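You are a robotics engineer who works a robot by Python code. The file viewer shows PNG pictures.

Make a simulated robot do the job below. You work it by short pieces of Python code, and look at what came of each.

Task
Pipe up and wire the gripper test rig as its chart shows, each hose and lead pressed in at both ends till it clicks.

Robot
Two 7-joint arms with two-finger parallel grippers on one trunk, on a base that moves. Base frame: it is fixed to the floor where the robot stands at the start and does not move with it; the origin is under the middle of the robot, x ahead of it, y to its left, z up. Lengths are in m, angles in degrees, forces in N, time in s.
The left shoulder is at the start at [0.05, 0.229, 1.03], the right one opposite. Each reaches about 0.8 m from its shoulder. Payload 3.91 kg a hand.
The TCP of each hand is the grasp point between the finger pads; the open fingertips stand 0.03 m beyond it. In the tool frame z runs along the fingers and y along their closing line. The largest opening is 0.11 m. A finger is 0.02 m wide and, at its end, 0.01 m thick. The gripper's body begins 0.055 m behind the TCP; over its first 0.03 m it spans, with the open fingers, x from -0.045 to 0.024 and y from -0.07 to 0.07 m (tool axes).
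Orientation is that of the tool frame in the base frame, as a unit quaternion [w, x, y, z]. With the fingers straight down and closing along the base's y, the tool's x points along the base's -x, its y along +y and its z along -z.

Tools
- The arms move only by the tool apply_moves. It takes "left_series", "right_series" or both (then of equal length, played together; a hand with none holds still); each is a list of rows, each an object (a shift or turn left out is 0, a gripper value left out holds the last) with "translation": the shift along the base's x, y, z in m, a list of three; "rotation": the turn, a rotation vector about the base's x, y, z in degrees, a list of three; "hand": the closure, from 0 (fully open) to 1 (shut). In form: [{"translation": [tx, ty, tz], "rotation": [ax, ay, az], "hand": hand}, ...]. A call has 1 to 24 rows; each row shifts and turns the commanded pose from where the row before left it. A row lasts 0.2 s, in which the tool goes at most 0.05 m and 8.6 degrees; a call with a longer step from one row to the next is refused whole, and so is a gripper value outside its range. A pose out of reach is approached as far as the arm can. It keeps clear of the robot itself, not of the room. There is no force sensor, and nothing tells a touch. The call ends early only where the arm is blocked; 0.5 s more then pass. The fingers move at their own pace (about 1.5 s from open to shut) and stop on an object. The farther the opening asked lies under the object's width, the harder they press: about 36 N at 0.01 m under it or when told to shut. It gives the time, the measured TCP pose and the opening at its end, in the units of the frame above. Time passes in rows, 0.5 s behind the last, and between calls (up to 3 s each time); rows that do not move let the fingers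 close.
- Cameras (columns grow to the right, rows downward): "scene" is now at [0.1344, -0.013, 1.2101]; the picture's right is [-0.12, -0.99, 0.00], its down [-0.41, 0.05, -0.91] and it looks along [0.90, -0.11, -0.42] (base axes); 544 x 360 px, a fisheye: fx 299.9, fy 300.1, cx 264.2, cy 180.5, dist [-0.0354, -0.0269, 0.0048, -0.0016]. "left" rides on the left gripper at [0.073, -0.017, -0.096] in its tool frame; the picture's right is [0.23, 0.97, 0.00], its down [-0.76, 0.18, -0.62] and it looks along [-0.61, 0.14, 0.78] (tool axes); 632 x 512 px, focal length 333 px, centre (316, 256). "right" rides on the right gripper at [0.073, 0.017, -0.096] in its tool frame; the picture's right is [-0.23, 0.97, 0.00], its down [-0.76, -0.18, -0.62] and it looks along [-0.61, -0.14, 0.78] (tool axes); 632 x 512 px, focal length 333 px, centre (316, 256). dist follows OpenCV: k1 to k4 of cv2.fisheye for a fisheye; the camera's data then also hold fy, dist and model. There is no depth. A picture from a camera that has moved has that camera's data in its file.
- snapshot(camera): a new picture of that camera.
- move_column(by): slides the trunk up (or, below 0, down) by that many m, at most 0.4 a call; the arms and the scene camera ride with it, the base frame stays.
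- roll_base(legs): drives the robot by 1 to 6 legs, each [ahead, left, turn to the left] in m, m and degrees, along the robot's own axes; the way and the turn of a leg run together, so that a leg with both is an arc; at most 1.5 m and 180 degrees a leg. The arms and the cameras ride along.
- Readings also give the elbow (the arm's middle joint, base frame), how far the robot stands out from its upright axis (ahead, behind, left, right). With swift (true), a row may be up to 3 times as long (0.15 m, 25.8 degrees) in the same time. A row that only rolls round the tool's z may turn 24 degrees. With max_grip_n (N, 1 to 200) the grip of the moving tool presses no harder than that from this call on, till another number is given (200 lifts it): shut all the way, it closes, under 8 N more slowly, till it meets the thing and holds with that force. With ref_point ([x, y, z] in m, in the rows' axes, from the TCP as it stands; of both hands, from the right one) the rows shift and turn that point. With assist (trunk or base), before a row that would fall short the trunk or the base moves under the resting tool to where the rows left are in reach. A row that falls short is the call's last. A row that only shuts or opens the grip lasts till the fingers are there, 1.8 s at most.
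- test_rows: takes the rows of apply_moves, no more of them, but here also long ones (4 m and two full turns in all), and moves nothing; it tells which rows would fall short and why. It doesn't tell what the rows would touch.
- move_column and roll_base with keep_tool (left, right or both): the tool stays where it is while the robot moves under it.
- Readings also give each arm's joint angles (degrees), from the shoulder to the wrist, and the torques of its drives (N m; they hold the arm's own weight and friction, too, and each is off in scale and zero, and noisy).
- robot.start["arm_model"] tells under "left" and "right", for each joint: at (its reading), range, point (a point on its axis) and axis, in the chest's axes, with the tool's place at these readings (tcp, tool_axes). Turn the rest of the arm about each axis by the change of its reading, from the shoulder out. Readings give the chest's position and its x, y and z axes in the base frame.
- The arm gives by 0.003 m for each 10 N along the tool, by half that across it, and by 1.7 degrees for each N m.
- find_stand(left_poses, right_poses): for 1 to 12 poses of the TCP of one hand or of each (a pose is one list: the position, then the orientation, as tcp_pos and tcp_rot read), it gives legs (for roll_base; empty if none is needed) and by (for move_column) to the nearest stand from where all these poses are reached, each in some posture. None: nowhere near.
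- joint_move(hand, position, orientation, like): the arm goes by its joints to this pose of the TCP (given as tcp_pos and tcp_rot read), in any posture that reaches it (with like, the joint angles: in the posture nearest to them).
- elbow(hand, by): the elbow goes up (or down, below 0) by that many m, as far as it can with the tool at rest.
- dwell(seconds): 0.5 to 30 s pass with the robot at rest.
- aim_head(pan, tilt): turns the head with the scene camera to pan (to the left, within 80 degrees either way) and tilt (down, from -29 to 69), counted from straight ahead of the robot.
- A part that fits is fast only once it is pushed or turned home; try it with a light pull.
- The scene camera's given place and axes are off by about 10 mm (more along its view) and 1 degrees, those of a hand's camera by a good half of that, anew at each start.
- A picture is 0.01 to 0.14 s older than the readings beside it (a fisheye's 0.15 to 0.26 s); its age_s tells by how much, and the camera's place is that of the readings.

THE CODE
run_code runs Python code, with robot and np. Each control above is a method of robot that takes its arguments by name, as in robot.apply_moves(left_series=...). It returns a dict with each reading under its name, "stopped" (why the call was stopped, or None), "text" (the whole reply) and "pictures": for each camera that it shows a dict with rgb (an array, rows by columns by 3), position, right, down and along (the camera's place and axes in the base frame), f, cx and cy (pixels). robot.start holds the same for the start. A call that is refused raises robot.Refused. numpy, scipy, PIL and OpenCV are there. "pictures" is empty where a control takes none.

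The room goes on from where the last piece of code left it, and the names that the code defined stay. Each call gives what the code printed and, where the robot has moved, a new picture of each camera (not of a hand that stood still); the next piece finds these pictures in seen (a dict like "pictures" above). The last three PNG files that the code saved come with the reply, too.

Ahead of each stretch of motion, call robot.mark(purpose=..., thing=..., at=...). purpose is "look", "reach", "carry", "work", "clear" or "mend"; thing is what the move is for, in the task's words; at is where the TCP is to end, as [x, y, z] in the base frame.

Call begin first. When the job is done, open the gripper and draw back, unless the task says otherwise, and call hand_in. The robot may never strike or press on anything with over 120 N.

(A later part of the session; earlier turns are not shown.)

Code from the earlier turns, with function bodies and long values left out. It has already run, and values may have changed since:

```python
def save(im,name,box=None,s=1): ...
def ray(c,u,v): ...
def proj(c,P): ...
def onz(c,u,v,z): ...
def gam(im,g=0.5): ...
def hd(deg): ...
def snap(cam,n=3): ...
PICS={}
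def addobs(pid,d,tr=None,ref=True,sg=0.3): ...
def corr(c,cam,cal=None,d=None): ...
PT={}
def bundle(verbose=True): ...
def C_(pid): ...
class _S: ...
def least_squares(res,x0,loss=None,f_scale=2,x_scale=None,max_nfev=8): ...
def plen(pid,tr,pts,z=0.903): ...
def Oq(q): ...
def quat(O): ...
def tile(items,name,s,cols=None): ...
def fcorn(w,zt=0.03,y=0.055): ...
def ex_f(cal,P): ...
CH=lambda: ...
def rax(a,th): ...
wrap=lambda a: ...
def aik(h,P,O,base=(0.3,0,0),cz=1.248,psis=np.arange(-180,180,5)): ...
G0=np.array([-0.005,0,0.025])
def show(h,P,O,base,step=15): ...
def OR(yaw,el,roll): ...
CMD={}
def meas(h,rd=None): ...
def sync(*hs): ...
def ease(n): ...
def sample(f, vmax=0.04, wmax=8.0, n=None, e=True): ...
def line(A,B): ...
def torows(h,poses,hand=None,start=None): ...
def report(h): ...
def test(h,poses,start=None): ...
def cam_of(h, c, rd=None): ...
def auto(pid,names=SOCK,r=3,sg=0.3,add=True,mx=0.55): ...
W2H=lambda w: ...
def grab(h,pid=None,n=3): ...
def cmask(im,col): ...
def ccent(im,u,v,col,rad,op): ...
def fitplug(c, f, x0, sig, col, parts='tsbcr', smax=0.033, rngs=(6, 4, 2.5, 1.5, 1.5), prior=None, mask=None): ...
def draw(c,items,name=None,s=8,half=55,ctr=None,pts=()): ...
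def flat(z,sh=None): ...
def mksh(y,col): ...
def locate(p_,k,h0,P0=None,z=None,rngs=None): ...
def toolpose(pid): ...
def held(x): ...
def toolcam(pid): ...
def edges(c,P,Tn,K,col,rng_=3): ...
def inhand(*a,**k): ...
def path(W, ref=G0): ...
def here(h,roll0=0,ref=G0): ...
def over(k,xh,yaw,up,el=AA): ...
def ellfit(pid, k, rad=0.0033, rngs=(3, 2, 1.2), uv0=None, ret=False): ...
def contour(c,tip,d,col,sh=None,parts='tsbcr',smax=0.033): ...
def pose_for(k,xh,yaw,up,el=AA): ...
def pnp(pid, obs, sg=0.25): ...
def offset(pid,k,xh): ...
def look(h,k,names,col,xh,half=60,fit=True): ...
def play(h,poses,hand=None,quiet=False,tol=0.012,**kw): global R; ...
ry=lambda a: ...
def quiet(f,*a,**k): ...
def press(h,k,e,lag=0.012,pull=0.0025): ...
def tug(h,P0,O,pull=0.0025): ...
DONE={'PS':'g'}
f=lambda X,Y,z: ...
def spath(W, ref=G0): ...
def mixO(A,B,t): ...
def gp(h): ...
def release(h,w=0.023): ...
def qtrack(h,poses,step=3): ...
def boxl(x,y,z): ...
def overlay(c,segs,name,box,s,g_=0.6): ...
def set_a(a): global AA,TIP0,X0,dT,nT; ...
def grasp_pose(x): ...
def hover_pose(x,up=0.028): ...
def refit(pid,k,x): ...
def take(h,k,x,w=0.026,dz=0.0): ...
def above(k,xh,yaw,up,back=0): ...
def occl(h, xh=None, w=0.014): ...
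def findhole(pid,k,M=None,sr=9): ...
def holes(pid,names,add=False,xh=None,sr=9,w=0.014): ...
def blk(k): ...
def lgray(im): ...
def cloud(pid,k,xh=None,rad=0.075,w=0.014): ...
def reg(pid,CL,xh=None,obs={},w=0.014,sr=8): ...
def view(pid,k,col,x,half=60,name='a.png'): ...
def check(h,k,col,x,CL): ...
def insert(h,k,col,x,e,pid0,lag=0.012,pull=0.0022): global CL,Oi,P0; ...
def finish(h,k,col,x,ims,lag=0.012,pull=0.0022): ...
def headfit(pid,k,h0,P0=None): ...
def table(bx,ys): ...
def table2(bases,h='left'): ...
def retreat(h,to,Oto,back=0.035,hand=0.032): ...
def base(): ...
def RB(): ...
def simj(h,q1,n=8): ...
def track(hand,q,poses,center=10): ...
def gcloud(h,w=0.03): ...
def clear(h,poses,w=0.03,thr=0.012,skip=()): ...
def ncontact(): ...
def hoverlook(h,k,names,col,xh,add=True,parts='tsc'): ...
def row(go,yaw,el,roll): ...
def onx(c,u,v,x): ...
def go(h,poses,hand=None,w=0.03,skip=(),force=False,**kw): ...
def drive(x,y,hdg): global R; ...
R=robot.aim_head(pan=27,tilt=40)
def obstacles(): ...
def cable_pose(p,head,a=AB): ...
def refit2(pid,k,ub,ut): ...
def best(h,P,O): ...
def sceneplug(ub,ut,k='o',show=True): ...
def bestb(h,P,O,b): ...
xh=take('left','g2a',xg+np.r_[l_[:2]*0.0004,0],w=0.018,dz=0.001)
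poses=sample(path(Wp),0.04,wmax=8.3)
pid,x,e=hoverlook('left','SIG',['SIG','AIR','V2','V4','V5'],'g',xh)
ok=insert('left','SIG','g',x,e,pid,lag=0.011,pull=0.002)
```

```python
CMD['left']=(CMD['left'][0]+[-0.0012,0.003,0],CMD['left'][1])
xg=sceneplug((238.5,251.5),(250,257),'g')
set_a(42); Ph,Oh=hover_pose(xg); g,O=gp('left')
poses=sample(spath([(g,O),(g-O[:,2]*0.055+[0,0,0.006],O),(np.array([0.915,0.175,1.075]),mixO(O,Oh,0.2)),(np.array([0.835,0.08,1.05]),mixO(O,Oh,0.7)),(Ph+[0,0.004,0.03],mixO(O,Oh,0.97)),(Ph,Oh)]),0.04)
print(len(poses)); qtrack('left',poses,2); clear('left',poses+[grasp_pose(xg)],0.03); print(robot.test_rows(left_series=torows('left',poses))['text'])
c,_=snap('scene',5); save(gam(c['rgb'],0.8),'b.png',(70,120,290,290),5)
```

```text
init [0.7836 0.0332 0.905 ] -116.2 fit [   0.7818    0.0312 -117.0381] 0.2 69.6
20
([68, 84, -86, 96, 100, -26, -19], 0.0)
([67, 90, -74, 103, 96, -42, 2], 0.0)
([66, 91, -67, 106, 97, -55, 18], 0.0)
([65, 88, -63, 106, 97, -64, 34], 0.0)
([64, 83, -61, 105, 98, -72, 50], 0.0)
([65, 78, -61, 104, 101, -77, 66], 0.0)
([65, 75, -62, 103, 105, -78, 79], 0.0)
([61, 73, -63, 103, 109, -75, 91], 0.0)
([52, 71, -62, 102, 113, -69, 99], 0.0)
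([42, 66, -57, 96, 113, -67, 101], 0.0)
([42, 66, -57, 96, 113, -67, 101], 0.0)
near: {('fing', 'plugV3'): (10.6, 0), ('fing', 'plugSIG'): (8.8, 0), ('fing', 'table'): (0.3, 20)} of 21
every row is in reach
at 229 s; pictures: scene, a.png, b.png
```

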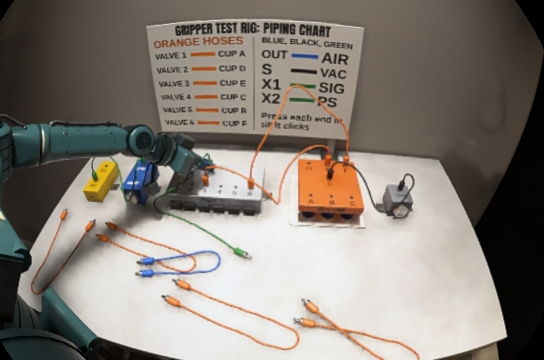

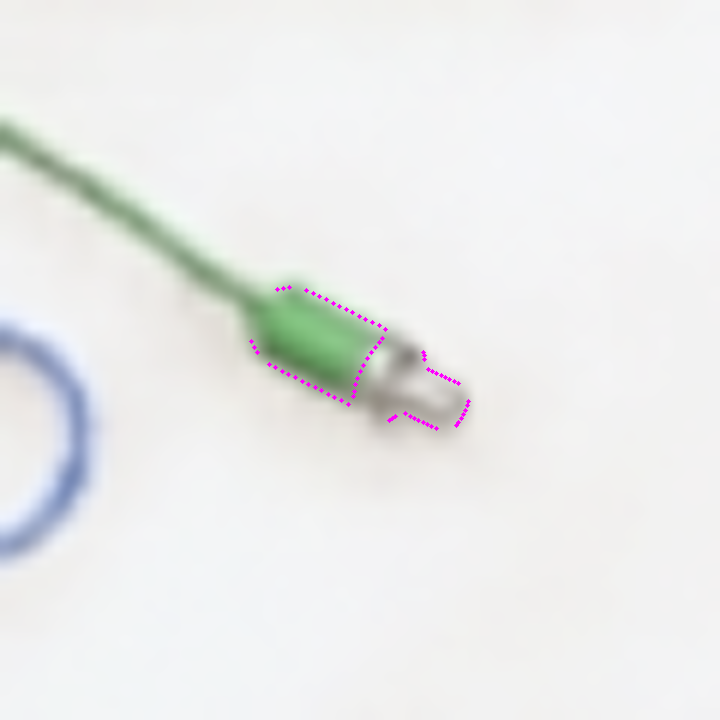

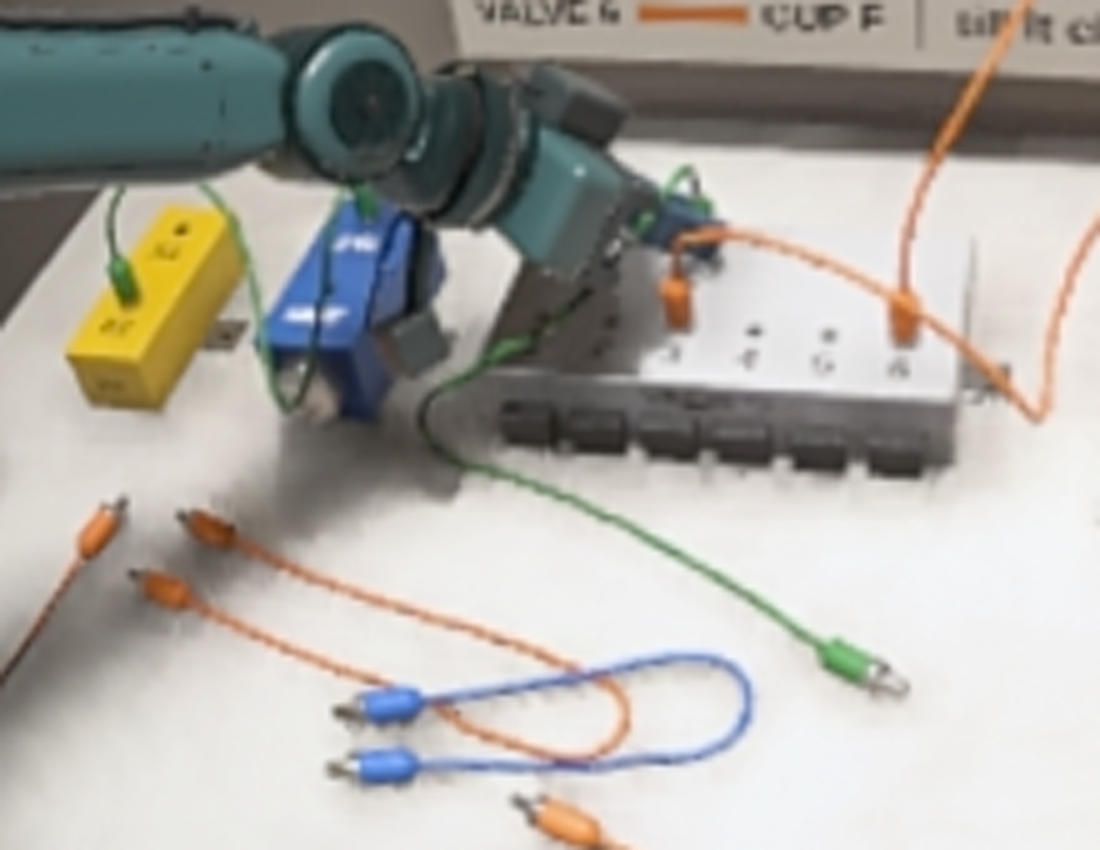

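```python
release('left')
robot.mark(purpose='reach',thing='other plug of the SIG lead',at=grasp_pose(xg)[0].tolist())
play('left',poses,hand=[None,None]+[W2H(0.032)]*(len(poses)-2))
pid=grab('left'); xg,info=refit(pid,'g2b',xg)
```

```text
left t 234.2 tcp [0.7883 0.0428 0.9544] err mm [-0.2 -1.6 -0.9] deg [-0.18  0.07 -0.04] w 0.0322 q [84, 67, -112, 95, 134, -52, 89] 
g2b [   0.781     0.0295 -119.3557] rms 0.2 n 71.7
at 234 s; pictures: scene, left, a.png
```

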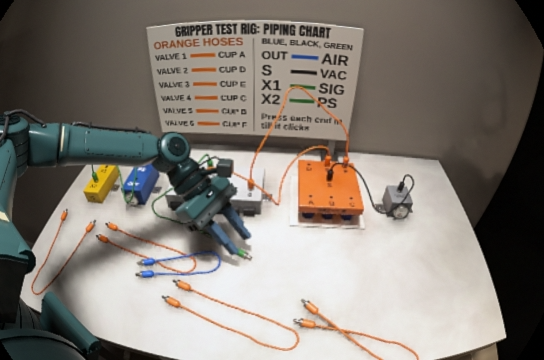

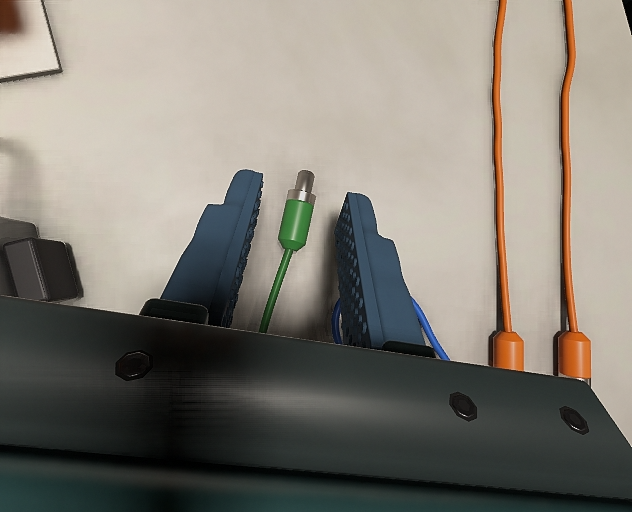

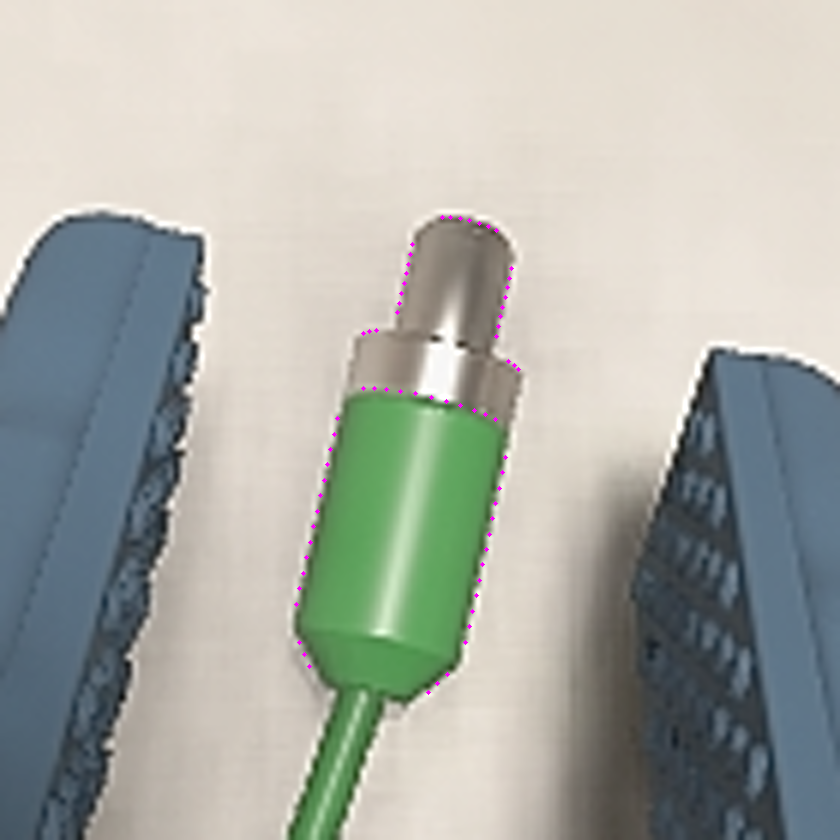

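```python
xh=take('left','g2b',xg+[0,0.0008,0],dz=0.001); print(xh,ncontact()); xh[2]=0.5*(xh[2]+ncontact())
g,O=gp('left'); YX=-30
g1_,O1=above('X1',xh,YX,0.035,0.008); g2_,O2=above('X1',xh,YX,0.004)
poses=sample(spath([(g,O),(g+[0.004,0.008,0.05],mixO(O,O2,0.04)),(np.array([0.815,0.10,1.07]),mixO(O,O2,0.3)),(np.array([0.875,0.25,1.15]),mixO(O,O2,0.7)),(np.array([0.95,0.40,1.12]),mixO(O,O2,0.97)),(g1_,O1),(g2_,O2)]),0.04)
print(len(poses)); qtrack('left',poses,3); clear('left',poses+[(poses[-1][0]-[0,0,0.015],poses[-1][1])],0.0125)
print(np.round([np.linalg.norm(p[0]-0.19*p[1][:,2]-(CH()+RB()@[0.05,0.229,0])) for p in poses],2))
print(np.round([np.linalg.norm(p[0]+p[1]@G0-PT['SIG']-[0,0,.02]) for p in poses],2))
```

```text
left t 236.1 tcp [0.7891 0.0432 0.9309] err mm [ 0.9 -0.   2.6] deg [-0.22  0.12  0.02] w 0.0127 q [80, 65, -111, 91, 135, -53, 84] 
l101 in hand d,y,n mm [ 41.38   0.21 -24.93] yaw,pitch [-0.12 -0.22] rms 0.24 39.3
nominal [ 41.3   0.  -22.3]
[ 0.0414  0.0002 -0.0249 -0.1213 -0.2198] -0.023417259403459206
21
([65, 73, -74, 102, 113, -70, 95], 0.0)
([71, 79, -66, 108, 106, -82, 83], 0.0)
([75, 89, -61, 110, 100, -84, 61], 0.0)
([71, 101, -59, 107, 100, -72, 29], 0.0)
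([76, 106, -73, 90, 109, -57, -13], 0.0)
([86, 98, -96, 68, 131, -46, -52], 0.0)
([45, 86, -74, 52, 160, -40, -78], 0.0)
([45, 86, -74, 52, 160, -40, -78], 0.0)
near: {('fing', 'Y'): (2.9, 21), ('fing', 'plugX2'): (9.9, 21)} of 22
[0.45 0.43 0.42 0.41 0.4  0.39 0.39 0.39 0.38 0.39 0.39 0.4  0.41 0.43 0.46 0.49 0.51 0.53 0.54 0.56 0.57]
[0.23 0.22 0.22 0.21 0.21 0.21 0.21 0.22 0.23 0.24 0.25 0.26 0.27 0.28 0.3  0.32 0.32 0.32 0.31 0.31 0.31]
at 236 s; pictures: scene, left, a.png
```

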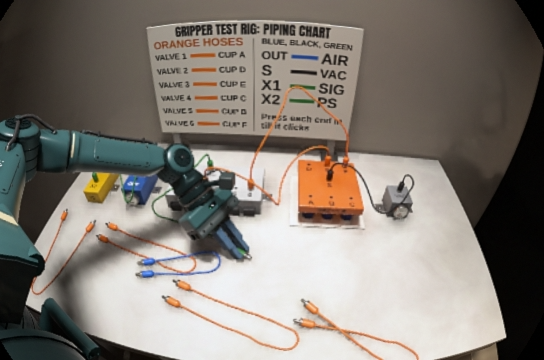

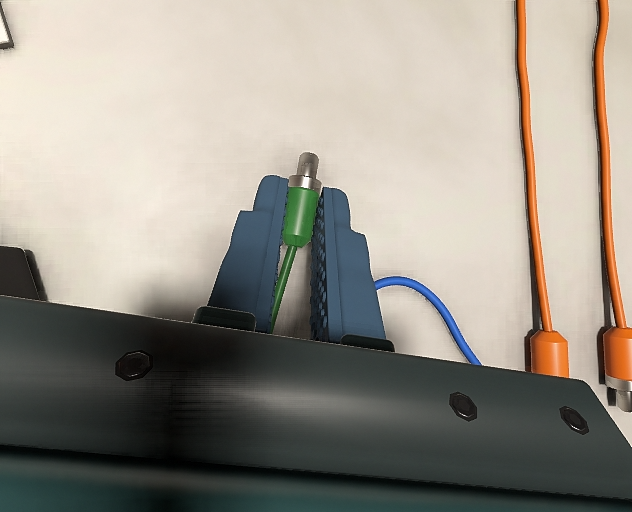

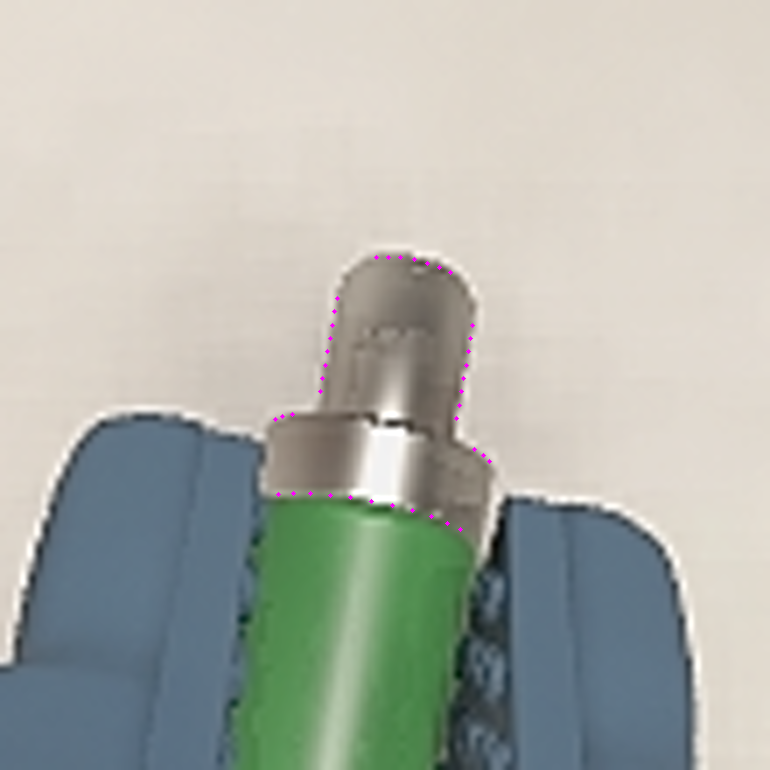

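```python
ps=poses+[(poses[-1][0]-[0,0,0.026],poses[-1][1])]
t=robot.test_rows(left_series=torows('left',ps)); print(t['text'])
if 'every row' in t['text']:
    robot.mark(purpose='carry',thing='SIG lead plug to X1',at=poses[-1][0].tolist())
    play('left',poses[:-3])
    pid=grab('left'); ob=holes(pid,['X1'],False,xh)
    c,_=snap('scene',3); save(gam(c['rgb'],0.8),'b.png',(40,90,260,260),5)
```

```text
every row is in reach
left t 240.3 tcp [0.9544 0.4355 1.0804] err mm [ 0.3 -0.1  0.5] deg [0.2  0.28 0.13] w 0.0127 q [116, 100, -116, 69, 119, -51, -46] 
l102 X1:none
at 240 s; pictures: scene, left, b.png
```

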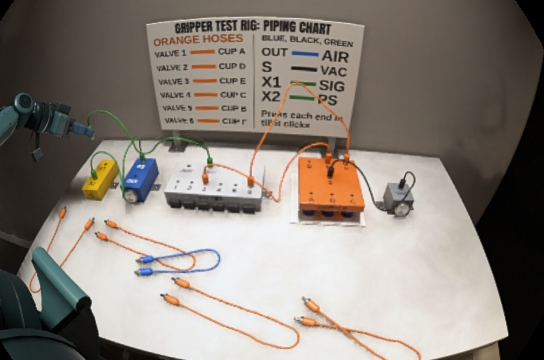

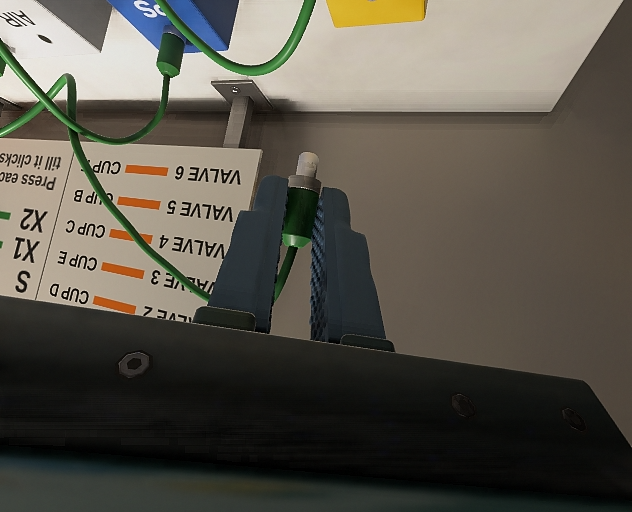

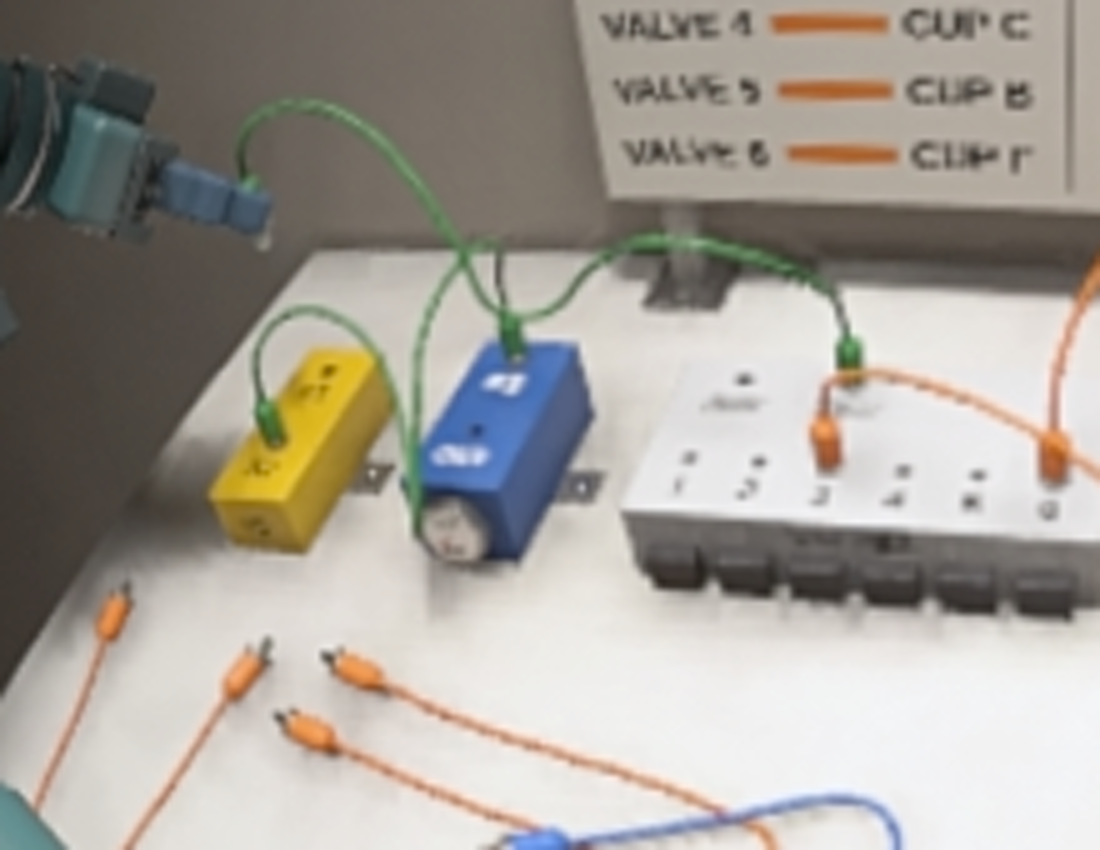

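```python
play('left',poses[-3:])
pid,x,e=hoverlook('left','X1',['X1','OUT'],'g',xh)
```

```text
left t 241.7 tcp [0.9786 0.4386 0.985 ] err mm [ 1.3 -2.5  0.1] deg [0.18 0.23 0.12] w 0.0127 q [95, 87, -128, 54, 165, -39, -79] 
l103 in hand d,y,n mm [ 40.97   0.05 -24.14] yaw,pitch [-0.12 -0.17] rms 0.33 40.0
l103 X1:d[-0.4, 1.1] sc0.61 rms0.39 n34; OUT:none
dp [-0.1  0.1 -0.3] {'X1': [0.0, -0.0]}
tip-hole mm [ 0.35 -2.04  4.3 ] tool-cmd [ 0.53 -2.17  0.08] axis [-0.002  0.    -1.   ]
at 242 s; pictures: scene, left, a.png
```

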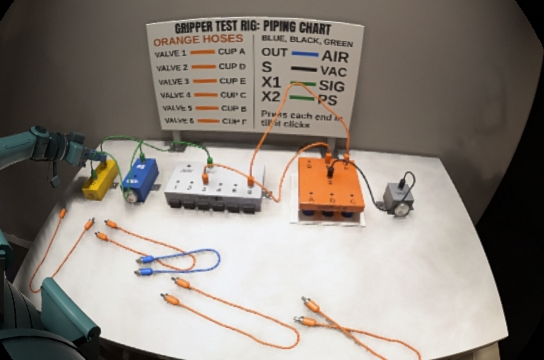

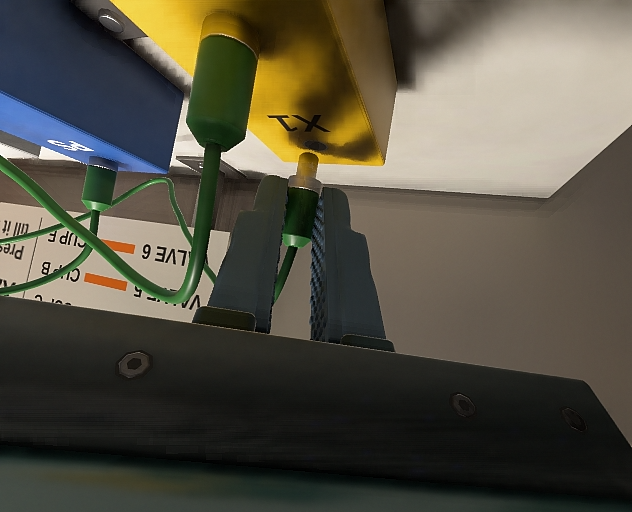

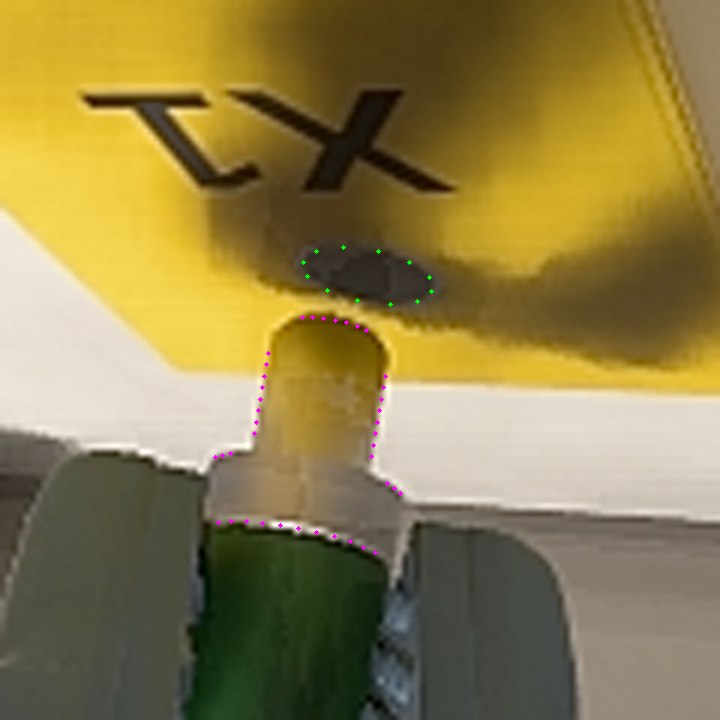

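```python
ok=insert('left','X1','g',x,e,pid,lag=0.011,pull=0.002); print(ok,DONE)
```

```text
left t 243.2 tcp [0.9784 0.4404 0.9778] err mm [ 1.5 -2.7  2.7] deg [-0.4  -0.28 -0.2 ] w 0.0127 q [67, 86, -99, 52, 165, -40, -81] 
reg [ 0.1  0.2 -0.7] [ 0.04 -0.17  0.04] n 356/535 rms 0.35
slip -0.15 tip-hole mm [ 1.08 -0.51 -3.74] tool-cmd [ 1.34 -2.27  1.43] axis [ 0.007 -0.006 -1.   ]
left t 244.0 tcp [0.9777 0.4416 0.9693] err mm [ 0.8 -1.5  9.9] deg [-0.43 -0.93 -0.04] w 0.0127 q [54, 85, -87, 50, 165, -40, -81] 
[-1.27, 5.73, -0.09, -1.46, -1.2, 0.43, -0.04]
reg [ 0.1 -0.4 -0.5] [ 0.02 -0.13  0.04] n 222/419 rms 0.36
slip -0.21 tip-hole mm [  1.19  -0.34 -11.07] tool-cmd [ 1.45 -2.35  9.8 ] axis [ 0.006 -0.001 -1.   ]
left t 244.6 tcp [0.978  0.4418 0.9695] err mm [ 1.1 -1.3 -2.9] deg [-0.14  0.27 -0.04] w 0.0127 q [55, 85, -86, 51, 163, -40, -80] 
[6.62, 12.34, 7.03, -2.91, 0.59, 0.82, -0.07]
reg [ 0.5 -0.3 -1.1] [ 0.03 -0.3  -0.01] n 214/423 rms 0.38
slip -0.21 tip-hole mm [  1.19  -0.29 -10.95] tool-cmd [ 1.66 -2.13 -3.01] axis [ 0.002 -0.004 -1.   ]
HOLDS
True {'PS': 'g', 'X2': 'g', 'F': 'o', 'V6': 'o', 'VAC': 'k', 'S': 'k', 'V3': 'o', 'E': 'o', 'SIG': 'g', 'X1': 'g'}
at 245 s; pictures: scene, left, a.png
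```

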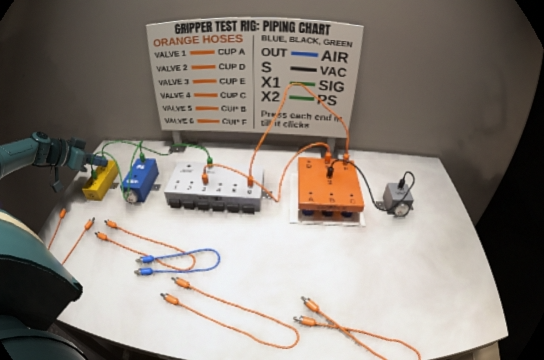

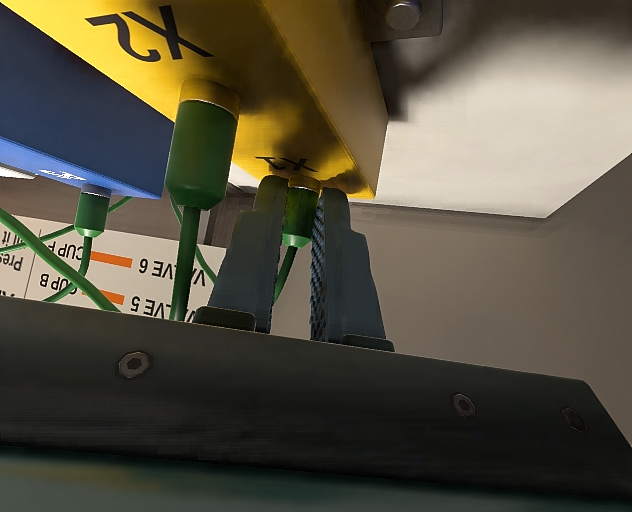

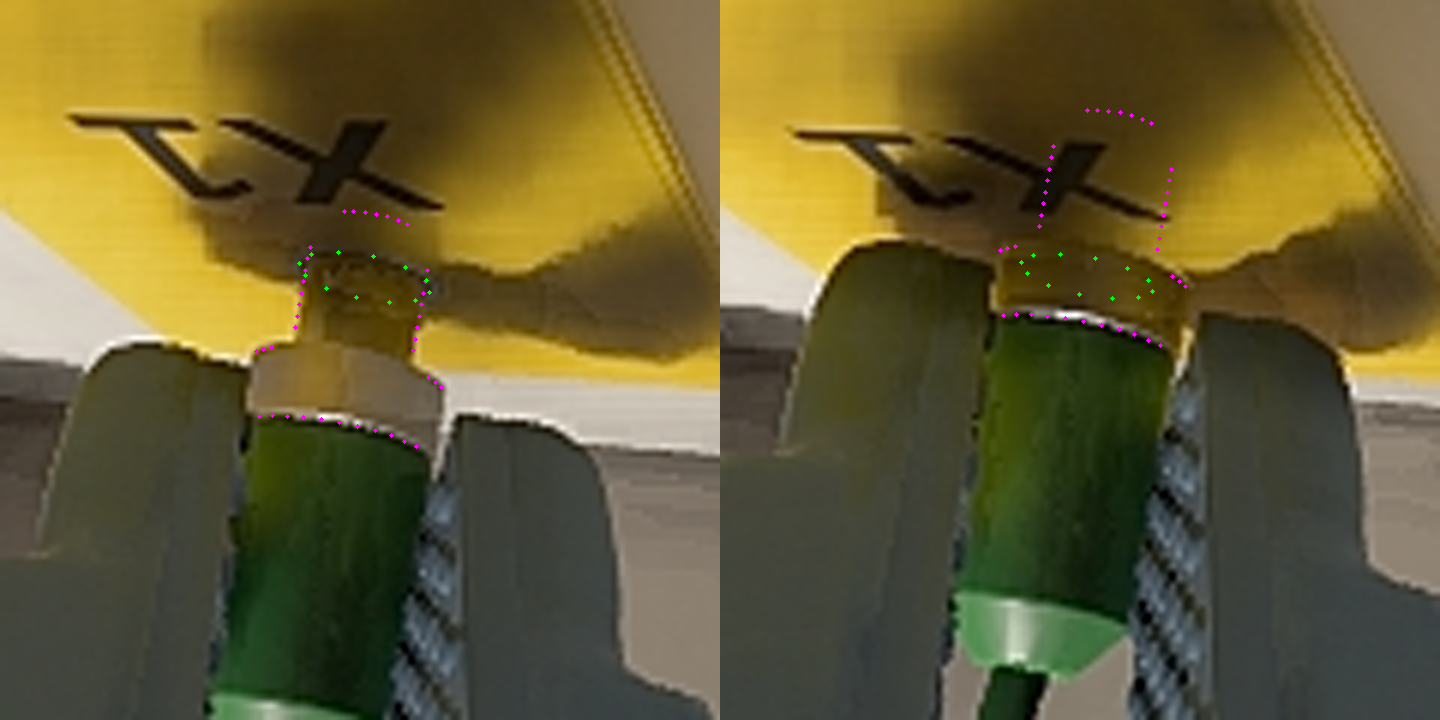

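```python
xb1=sceneplug((147,259.5),(136,261),'b',False); xg=sceneplug((146,271.5),(135,272),'b',True)
c,_=snap('scene',6); cs=corr(c,'scene'); save(gam(c['rgb'],0.8),'b.png',(80,130,240,310),6)
for uv in[(110,226),(150,241),(185,253),(195,262),(183,271),(158,261),(130,249),(101,238),(220,258),(181,283),(170,299)]: print(uv,onz(cs,*uv,0.901)[:2])
for a in(42,36):
    set_a(a); print(a,best('left',*grasp_pose(xg)))
    for hh in(150,165,180,195,210):
        s=aik('left',*grasp_pose([0.73,0.29,hh]),base=base()); s=s[s[:,5]<0]
        print('  ',hh,np.round(s[np.argmax(s[:,7])]).astype(int) if len(s) else None, best('left',*grasp_pose([0.73,0.29,hh])))
set_a(42)
```

```text
init [0.7402 0.2133 0.905 ] 107.9 fit [  0.7401   0.2134 108.7652] 0.26 72.0
init [0.7111 0.2079 0.905 ] 102.6 fit [  0.7107   0.2077 103.5202] 0.21 67.0
(110, 226) [0.8168 0.3401]
(150, 241) [0.7886 0.2242]
(185, 253) [0.7676 0.1398]
(195, 262) [0.7483 0.115 ]
(183, 271) [0.7245 0.1346]
(158, 261) [0.7408 0.1917]
(130, 249) [0.761  0.2639]
(101, 238) [0.7788 0.3493]
(220, 258) [0.7629 0.0671]
(181, 283) [0.6973 0.1328]
(170, 299) [0.66   0.1465]
42 [  93   56 -130  114   81  -97    8   17  115]
   150 [  92   -5  127   91 -141  -64  -63   18 -120] [  92   -5  127   91 -141  -64  -63   18 -120]
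   165 [  89   -1  123   85 -134  -75  -57   22 -115] [  89   -1  123   85 -134  -75  -57   22 -115]
   180 [  86    4  119   81 -126  -85  -51   27 -110] [  86    4  119   81 -126  -85  -51   27 -110]
   195 [  88   11  123   79 -125  -88  -40   24 -115] [  88   11  123   79 -125  -88  -40   24 -115]
   210 [  69   84 -101   79  124  -89   39   26  115] [  69   84 -101   79  124  -89   39   26  115]
36 [  90   63 -124  117   77  -96    6   19  110]
   150 [  83   77 -113   95   94  -96   13   19  110] [  83   77 -113   95   94  -96   13   19  110]
   165 [  91   -2  122   91 -129  -70  -62   21 -115] [  91   -2  122   91 -129  -70  -62   21 -115]
   180 [  91    4  122   87 -126  -77  -53   25 -115] [  91    4  122   87 -126  -77  -53   25 -115]
   195 [  87    7  118   86 -118  -86  -45   29 -110] [  87    7  118   86 -118  -86  -45   29 -110]
   210 [ 23  87 -51  85 117 -86  44  29 110] [  23   87  -51   85  -63   86 -136   29  110]
at 245 s; pictures: a.png, b.png
```

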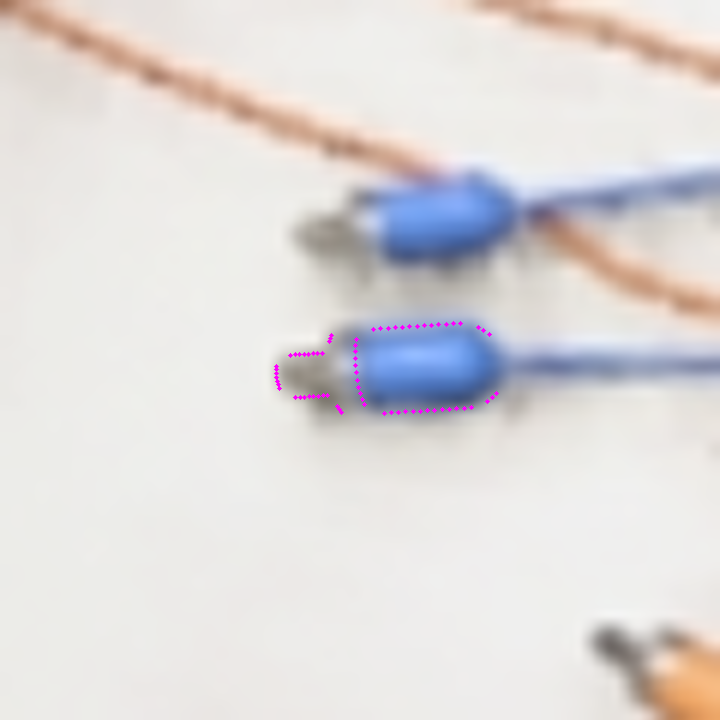

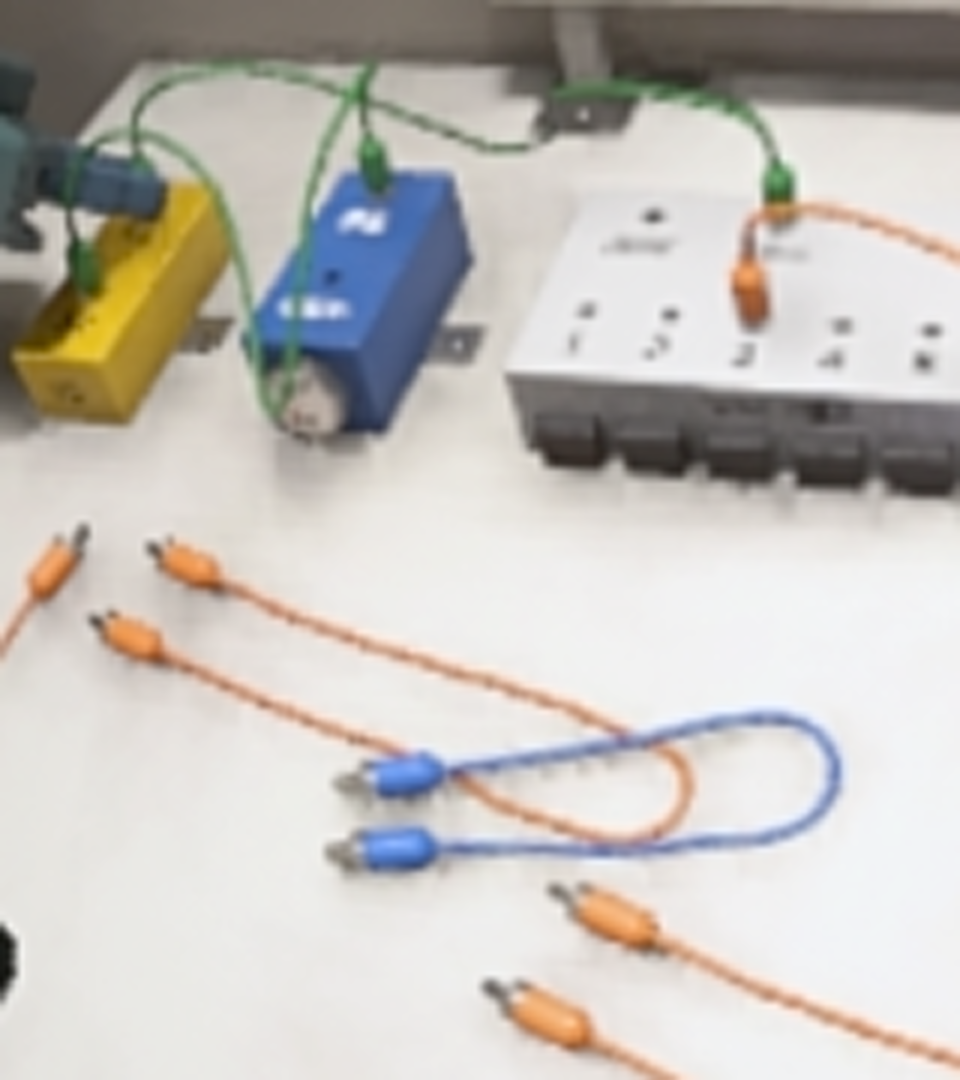

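```python
def greenmask(im):
    im=im.astype(float); return (im[...,1]>im[...,0]*1.15+3)&(im[...,1]>im[...,2]*1.15+3)
pts=[(370,75),(345,110),(322,170),(305,250),(293,330),(290,385),(278,415),(255,340),(235,230),(200,165),(150,135)]
views=[p_ for p_ in PICS if p_ in('l102','l103')]
ims={p_:C_(p_)['rgb'].copy() for p_ in views}
for i,(U,V) in enumerate(pts):
    u,v=80+U/6-.5,130+V/6-.5; p,d=ray(cs,u,v); res={}
    for p_ in views:
        c=C_(p_); M=greenmask(c['rgb']); hits=[]
        for z in np.arange(0.90,1.10,0.001):
            Q=p+d*(z-p[2])/d[2]
            if (Q-c['position'])@c['along']<0.02: continue
            a,b=proj(c,Q)
            if 0<=a<631 and 0<=b<511 and M[int(round(b)),int(round(a))]: hits.append(z)
        gr=np.split(np.array(hits),np.where(np.diff(hits)>0.0025)[0]+1) if hits else []
        res[p_]=[np.round(p+d*(g_.mean()-p[2])/d[2],3).tolist() for g_ in gr]
    print((U,V),res)
Q=PT['OUT']+[0,0,0.05]; lst=[]
for p_ in PICS:
    try:
        c=C_(p_); u,v=proj(c,Q); H,W_=c['rgb'].shape[:2]
        if 5<u<W_-5 and 5<v<H-5 and (Q-c['position'])@c['along']>0: lst.append((p_,int(u),int(v),round(float(np.linalg.norm(Q-c['position'])),2)))
    except Exception as ex: pass
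print(lst)
```

```text
(370, 75) {'l102': [[1.004, 0.298, 1.006], [0.971, 0.279, 1.029], [0.948, 0.266, 1.044]], 'l103': [[1.123, 0.367, 0.928], [1.058, 0.329, 0.97], [1.048, 0.323, 0.978], [1.013, 0.303, 1.001], [0.999, 0.295, 1.01]]}
(345, 110) {'l102': [[0.997, 0.31, 0.994], [0.961, 0.288, 1.019], [0.952, 0.283, 1.025]], 'l103': [[1.045, 0.339, 0.96], [1.032, 0.331, 0.97], [0.997, 0.31, 0.994]]}
(322, 170) {'l102': [[1.044, 0.36, 0.927], [0.997, 0.33, 0.962], [0.983, 0.321, 0.973], [0.93, 0.287, 1.013]], 'l103': [[1.029, 0.351, 0.938], [1.005, 0.335, 0.957], [0.986, 0.323, 0.97], [0.972, 0.314, 0.981]]}
(305, 250) {'l102': [], 'l103': [[1.01, 0.361, 0.907]]}
(293, 330) {'l102': [], 'l103': []}
(290, 385) {'l102': [], 'l103': []}
(278, 415) {'l102': [], 'l103': []}
(255, 340) {'l102': [], 'l103': []}
(235, 230) {'l102': [], 'l103': [[0.992, 0.383, 0.932], [0.94, 0.344, 0.975]]}
(200, 165) {'l102': [[0.995, 0.393, 0.966], [0.958, 0.365, 0.993], [0.951, 0.359, 0.998]], 'l103': [[0.988, 0.388, 0.97], [0.98, 0.381, 0.977], [0.958, 0.364, 0.994]]}
(150, 135) {'l102': [[0.967, 0.393, 1.002], [0.943, 0.373, 1.02], [0.911, 0.348, 1.042]], 'l103': [[1.006, 0.424, 0.974], [0.976, 0.4, 0.996], [0.962, 0.389, 1.006]]}
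[('scene0', 117, 129, 0.87), ('right0', 611, 380, 0.88), ('left0', 328, 460, 0.82), ('scene1', 165, 128, 0.94), ('right1', 548, 297, 0.98), ('left1', 325, 366, 0.92), ('scene2', 130, 199, 0.7), ('right2', 579, 187, 0.8), ('left2', 361, 286, 0.7), ('left3', 420, 296, 0.75), ('l15', 314, 153, 0.13), ('l16', 315, 239, 0.08), ('l17', 317, 265, 0.08), ('l18', 312, 280, 0.08), ('l19', 311, 302, 0.08), ('l20', 308, 309, 0.08), ('l21', 313, 297, 0.08), ('l22', 311, 292, 0.08), ('l23', 308, 306, 0.08), ('l24', 312, 286, 0.08), ('l25', 318, 267, 0.08), ('l26', 319, 270, 0.08), ('l27', 312, 291, 0.08), ('l28', 311, 293, 0.08), ('l29', 311, 287, 0.08), ('l30', 311, 287, 0.08), ('l31', 311, 286, 0.08), ('l32', 310, 285, 0.08), ('l33', 312, 281, 0.08), ('l34', 312, 276, 0.08), ('l35', 323, 244, 0.08), ('l36', 326, 232, 0.08), ('l37', 308, 291, 0.08), ('l38', 313, 283, 0.08), ('l40', 451, 358, 0.34), ('l47', 245, 124, 0.37), ('r48', 615, 210, 0.76), ('l102', 65, 37, 0.22)]
at 245 s; pictures: none, as the robot has not moved
```

```python
set_a(42); Ph,Oh=hover_pose(xg); g,O=gp('left')
poses=sample(spath([(g,O),(g-O[:,2]*0.055+[0,0,0.008],O),(np.array([0.90,0.44,1.085]),mixO(O,Oh,0.15)),(np.array([0.78,0.31,1.05]),mixO(O,Oh,0.62)),(Ph+[0.004,0.008,0.03],mixO(O,Oh,0.96)),(Ph,Oh)]),0.04)
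print(len(poses)); qtrack('left',poses,2); clear('left',poses+[grasp_pose(xg)],0.03); print(robot.test_rows(left_series=torows('left',poses+[grasp_pose(xg)]))['text'])
print(np.round([np.linalg.norm(p[0]-0.19*p[1][:,2]-(CH()+RB()@[0.05,0.229,0])) for p in poses],2))
```

```text
17
([62, 95, -90, 60, 159, -41, -77], 0.0)
([82, 105, -90, 74, 124, -53, -53], 0.0)
([80, 110, -80, 86, 107, -65, -43], 0.0)
([71, 111, -72, 101, 97, -72, -33], 0.0)
([57, 109, -61, 113, 89, -80, -22], 0.0)
([38, 100, -43, 121, 83, -94, -12], 0.0)
([51, 82, -59, 125, 75, -113, -3], 0.0065)
([82, 66, -107, 119, 78, -111, 5], 0.0)
([84, 62, -113, 117, 78, -108, 6], 0.0)
near: {('fing', 'plugX2'): (9.9, 0), ('fing', 'plugX1'): (7.8, 0), ('fing', 'table'): (0.3, 17)} of 18
every row is in reach
[0.56 0.55 0.53 0.51 0.49 0.47 0.45 0.42 0.39 0.37 0.35 0.33 0.32 0.32 0.33 0.34 0.35]
at 245 s; pictures: scene
```

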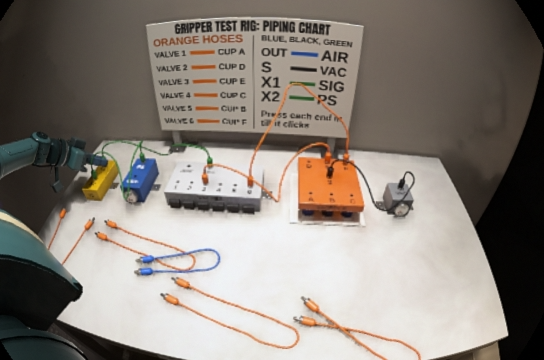

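```python
release('left')
robot.mark(purpose='reach',thing='plug of the blue hose',at=grasp_pose(xg)[0].tolist())
play('left',poses,hand=[None,None]+[W2H(0.028)]*(len(poses)-2))
pid=grab('left'); xg,info=refit(pid,'blb',xg)
```

```text
left t 249.2 tcp [0.7126 0.1918 0.9552] err mm [-1.5 -1.6 -0.1] deg [ 0.08 -0.16  0.07] w 0.0282 q [-65, 139, 23, 116, 95, -79, 8] 
blb [  0.7086   0.2077 104.2293] rms 0.25 n 71.3
at 249 s; pictures: scene, left, a.png
```

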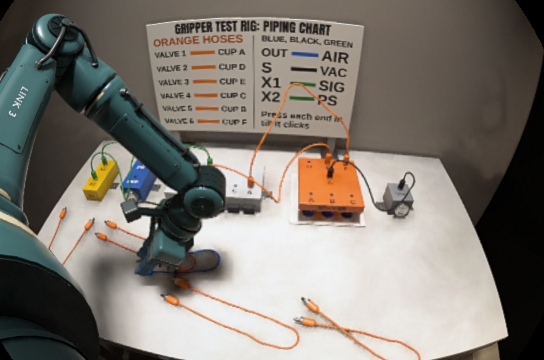

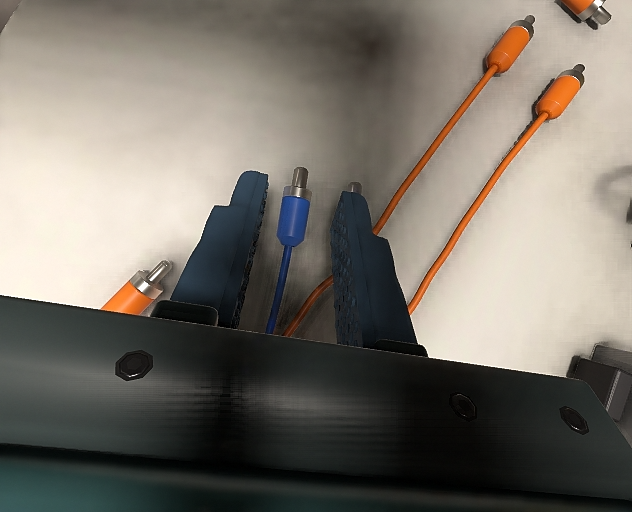

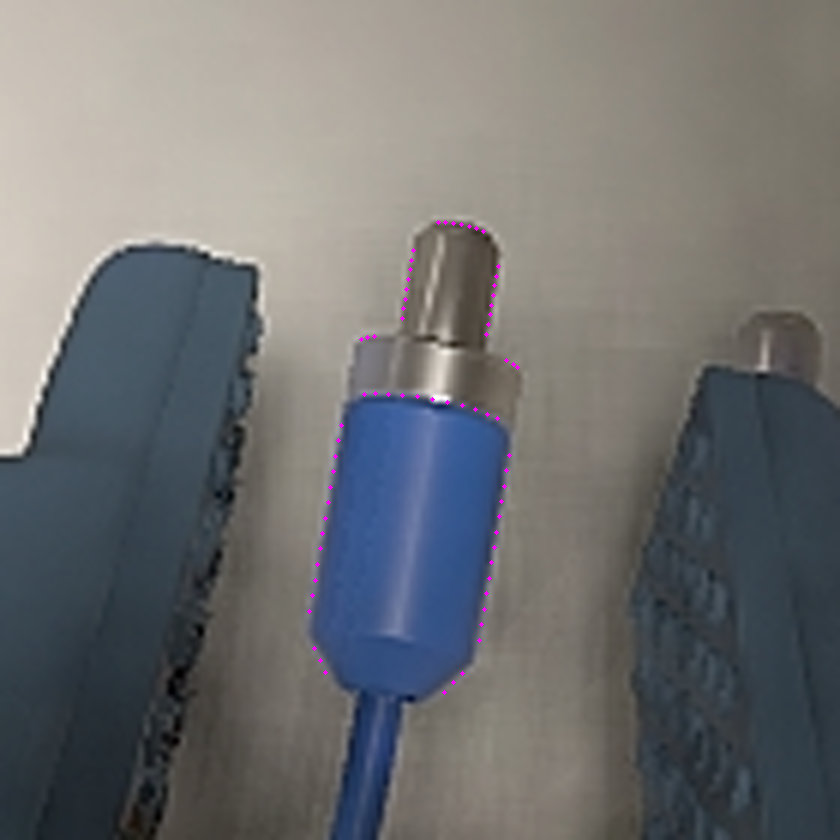

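```python
P,O=grasp_pose(xg); P=P+[0,0,0.001]; down=sample(line(CMD['left'],(P,O)),0.013); g=P+O@G0; YO=-25
def blue_path(g,O,xh):
    g1_,O1=above('OUT',xh,YO,0.035,0.015); g2_,O2=above('OUT',xh,YO,0.004)
    return sample(spath([(g,O),(g+[0,0,0.06],mixO(O,O2,0.02)),(np.array([0.695,0.235,1.12]),mixO(O,O2,0.12)),(np.array([0.685,0.285,1.20]),mixO(O,O2,0.22)),(np.array([0.76,0.305,1.15]),mixO(O,O2,0.5)),(np.array([0.86,0.325,1.075]),mixO(O,O2,0.88)),(g1_,O1),(g2_,O2)]),0.04)
poses=blue_path(g,O,X0); print(len(poses)); qtrack('left',down+poses,2); clear('left',poses,0.0125)
ps=down[-1:]+poses
print(robot.test_rows(left_series=torows('left',ps))['text'])
```

```text
21
([-64, 142, 19, 115, 97, -74, 8], 0.0101)
([-64, 145, 17, 114, 98, -70, 9], 0.0222)
([-57, 136, 21, 120, 97, -81, 7], 0.0)
([-36, 130, 16, 127, 102, -88, 4], 0.0)
([-11, 128, 6, 131, 109, -93, -4], 0.0)
([15, 131, -7, 130, 115, -98, -15], 0.0)
([33, 129, -22, 127, 112, -94, -18], 0.0)
([42, 122, -36, 122, 106, -83, -16], 0.0)
([56, 119, -53, 119, 101, -70, -14], 0.0)
([67, 118, -70, 115, 99, -54, -13], 0.0)
([70, 113, -84, 109, 99, -35, -12], 0.0)
([63, 102, -89, 99, 102, -17, -12], 0.0)
([59, 99, -87, 97, 103, -14, -13], 0.0)
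near: {} of 21
every row is in reach
at 249 s; pictures: scene
```

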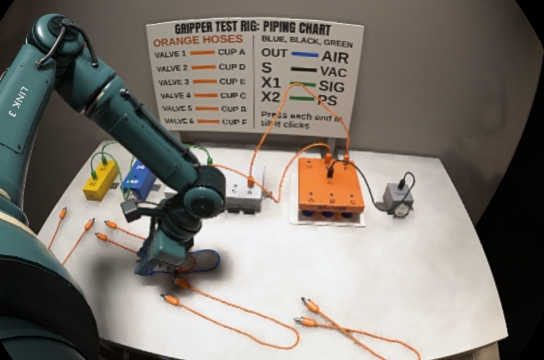

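```python
xh=take('left','blb',xg+[0.001,0.001,0],w=0.022,dz=0.001); print(xh,ncontact()); print(R['text'])
```

```text
left t 251.2 tcp [0.7118 0.19   0.9292] err mm [-1.5 -4.4  0.9] deg [ 0.24  0.02 -0.15] w 0.0124 q [-66, 147, 16, 114, 100, -69, 8] 
l108 in hand d,y,n mm [ 42.9   -0.2  -23.53] yaw,pitch [-0.32 -0.22] rms 0.22 32.8
nominal [ 41.3   0.  -22.3]
[ 0.0429 -0.0002 -0.0235 -0.3239 -0.2192] -0.023417259403459206
t: 251.2
left_tcp_pos: [0.7118, 0.19, 0.9292]
left_tcp_rot: [-0.284, 0.574, 0.736, 0.222]
left_gripper_width: 0.0124
left_joint angles: [-66.2, 146.9, 16.4, 113.7, 99.6, -69.4, 8.2]
left_joint torques: [9.66, 1.91, 2.89, -1.03, -0.63, 0.15, 0.06]
left_elbow: [0.731, 0.2078, 1.3351]
right_tcp_pos: [0.4096, -0.5944, 1.1782]
right_tcp_rot: [0.275, 0.399, 0.866, -0.125]
right_gripper_width: 0.0323
right_joint angles: [74.2, 111.1, -58.1, 132.0, 79.3, -75.2, 50.1]
right_joint torques: [1.97, 2.16, 5.54, -1.12, -0.41, 0.37, -0.05]
right_elbow: [0.0436, -0.4899, 1.2826]
left joints allow a turn about the tool's z of: [180.0, -160.0]
trunk travel left (down, up): [-0.467, 0.036]
robot x, y, heading: [0.2967, -0.0282, -24.0]
stands out: [0.423, 0.295, 0.463, 0.59]
chest position: [0.2947, -0.0284, 1.2459]
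chest axes: [[0.9105, -0.4136, 0.0005], [0.4136, 0.9105, 0.0007], [-0.0008, -0.0004, 1.0]]
head pan, tilt: [27.0, 40.0]
at 251 s; pictures: scene, left, a.png
```

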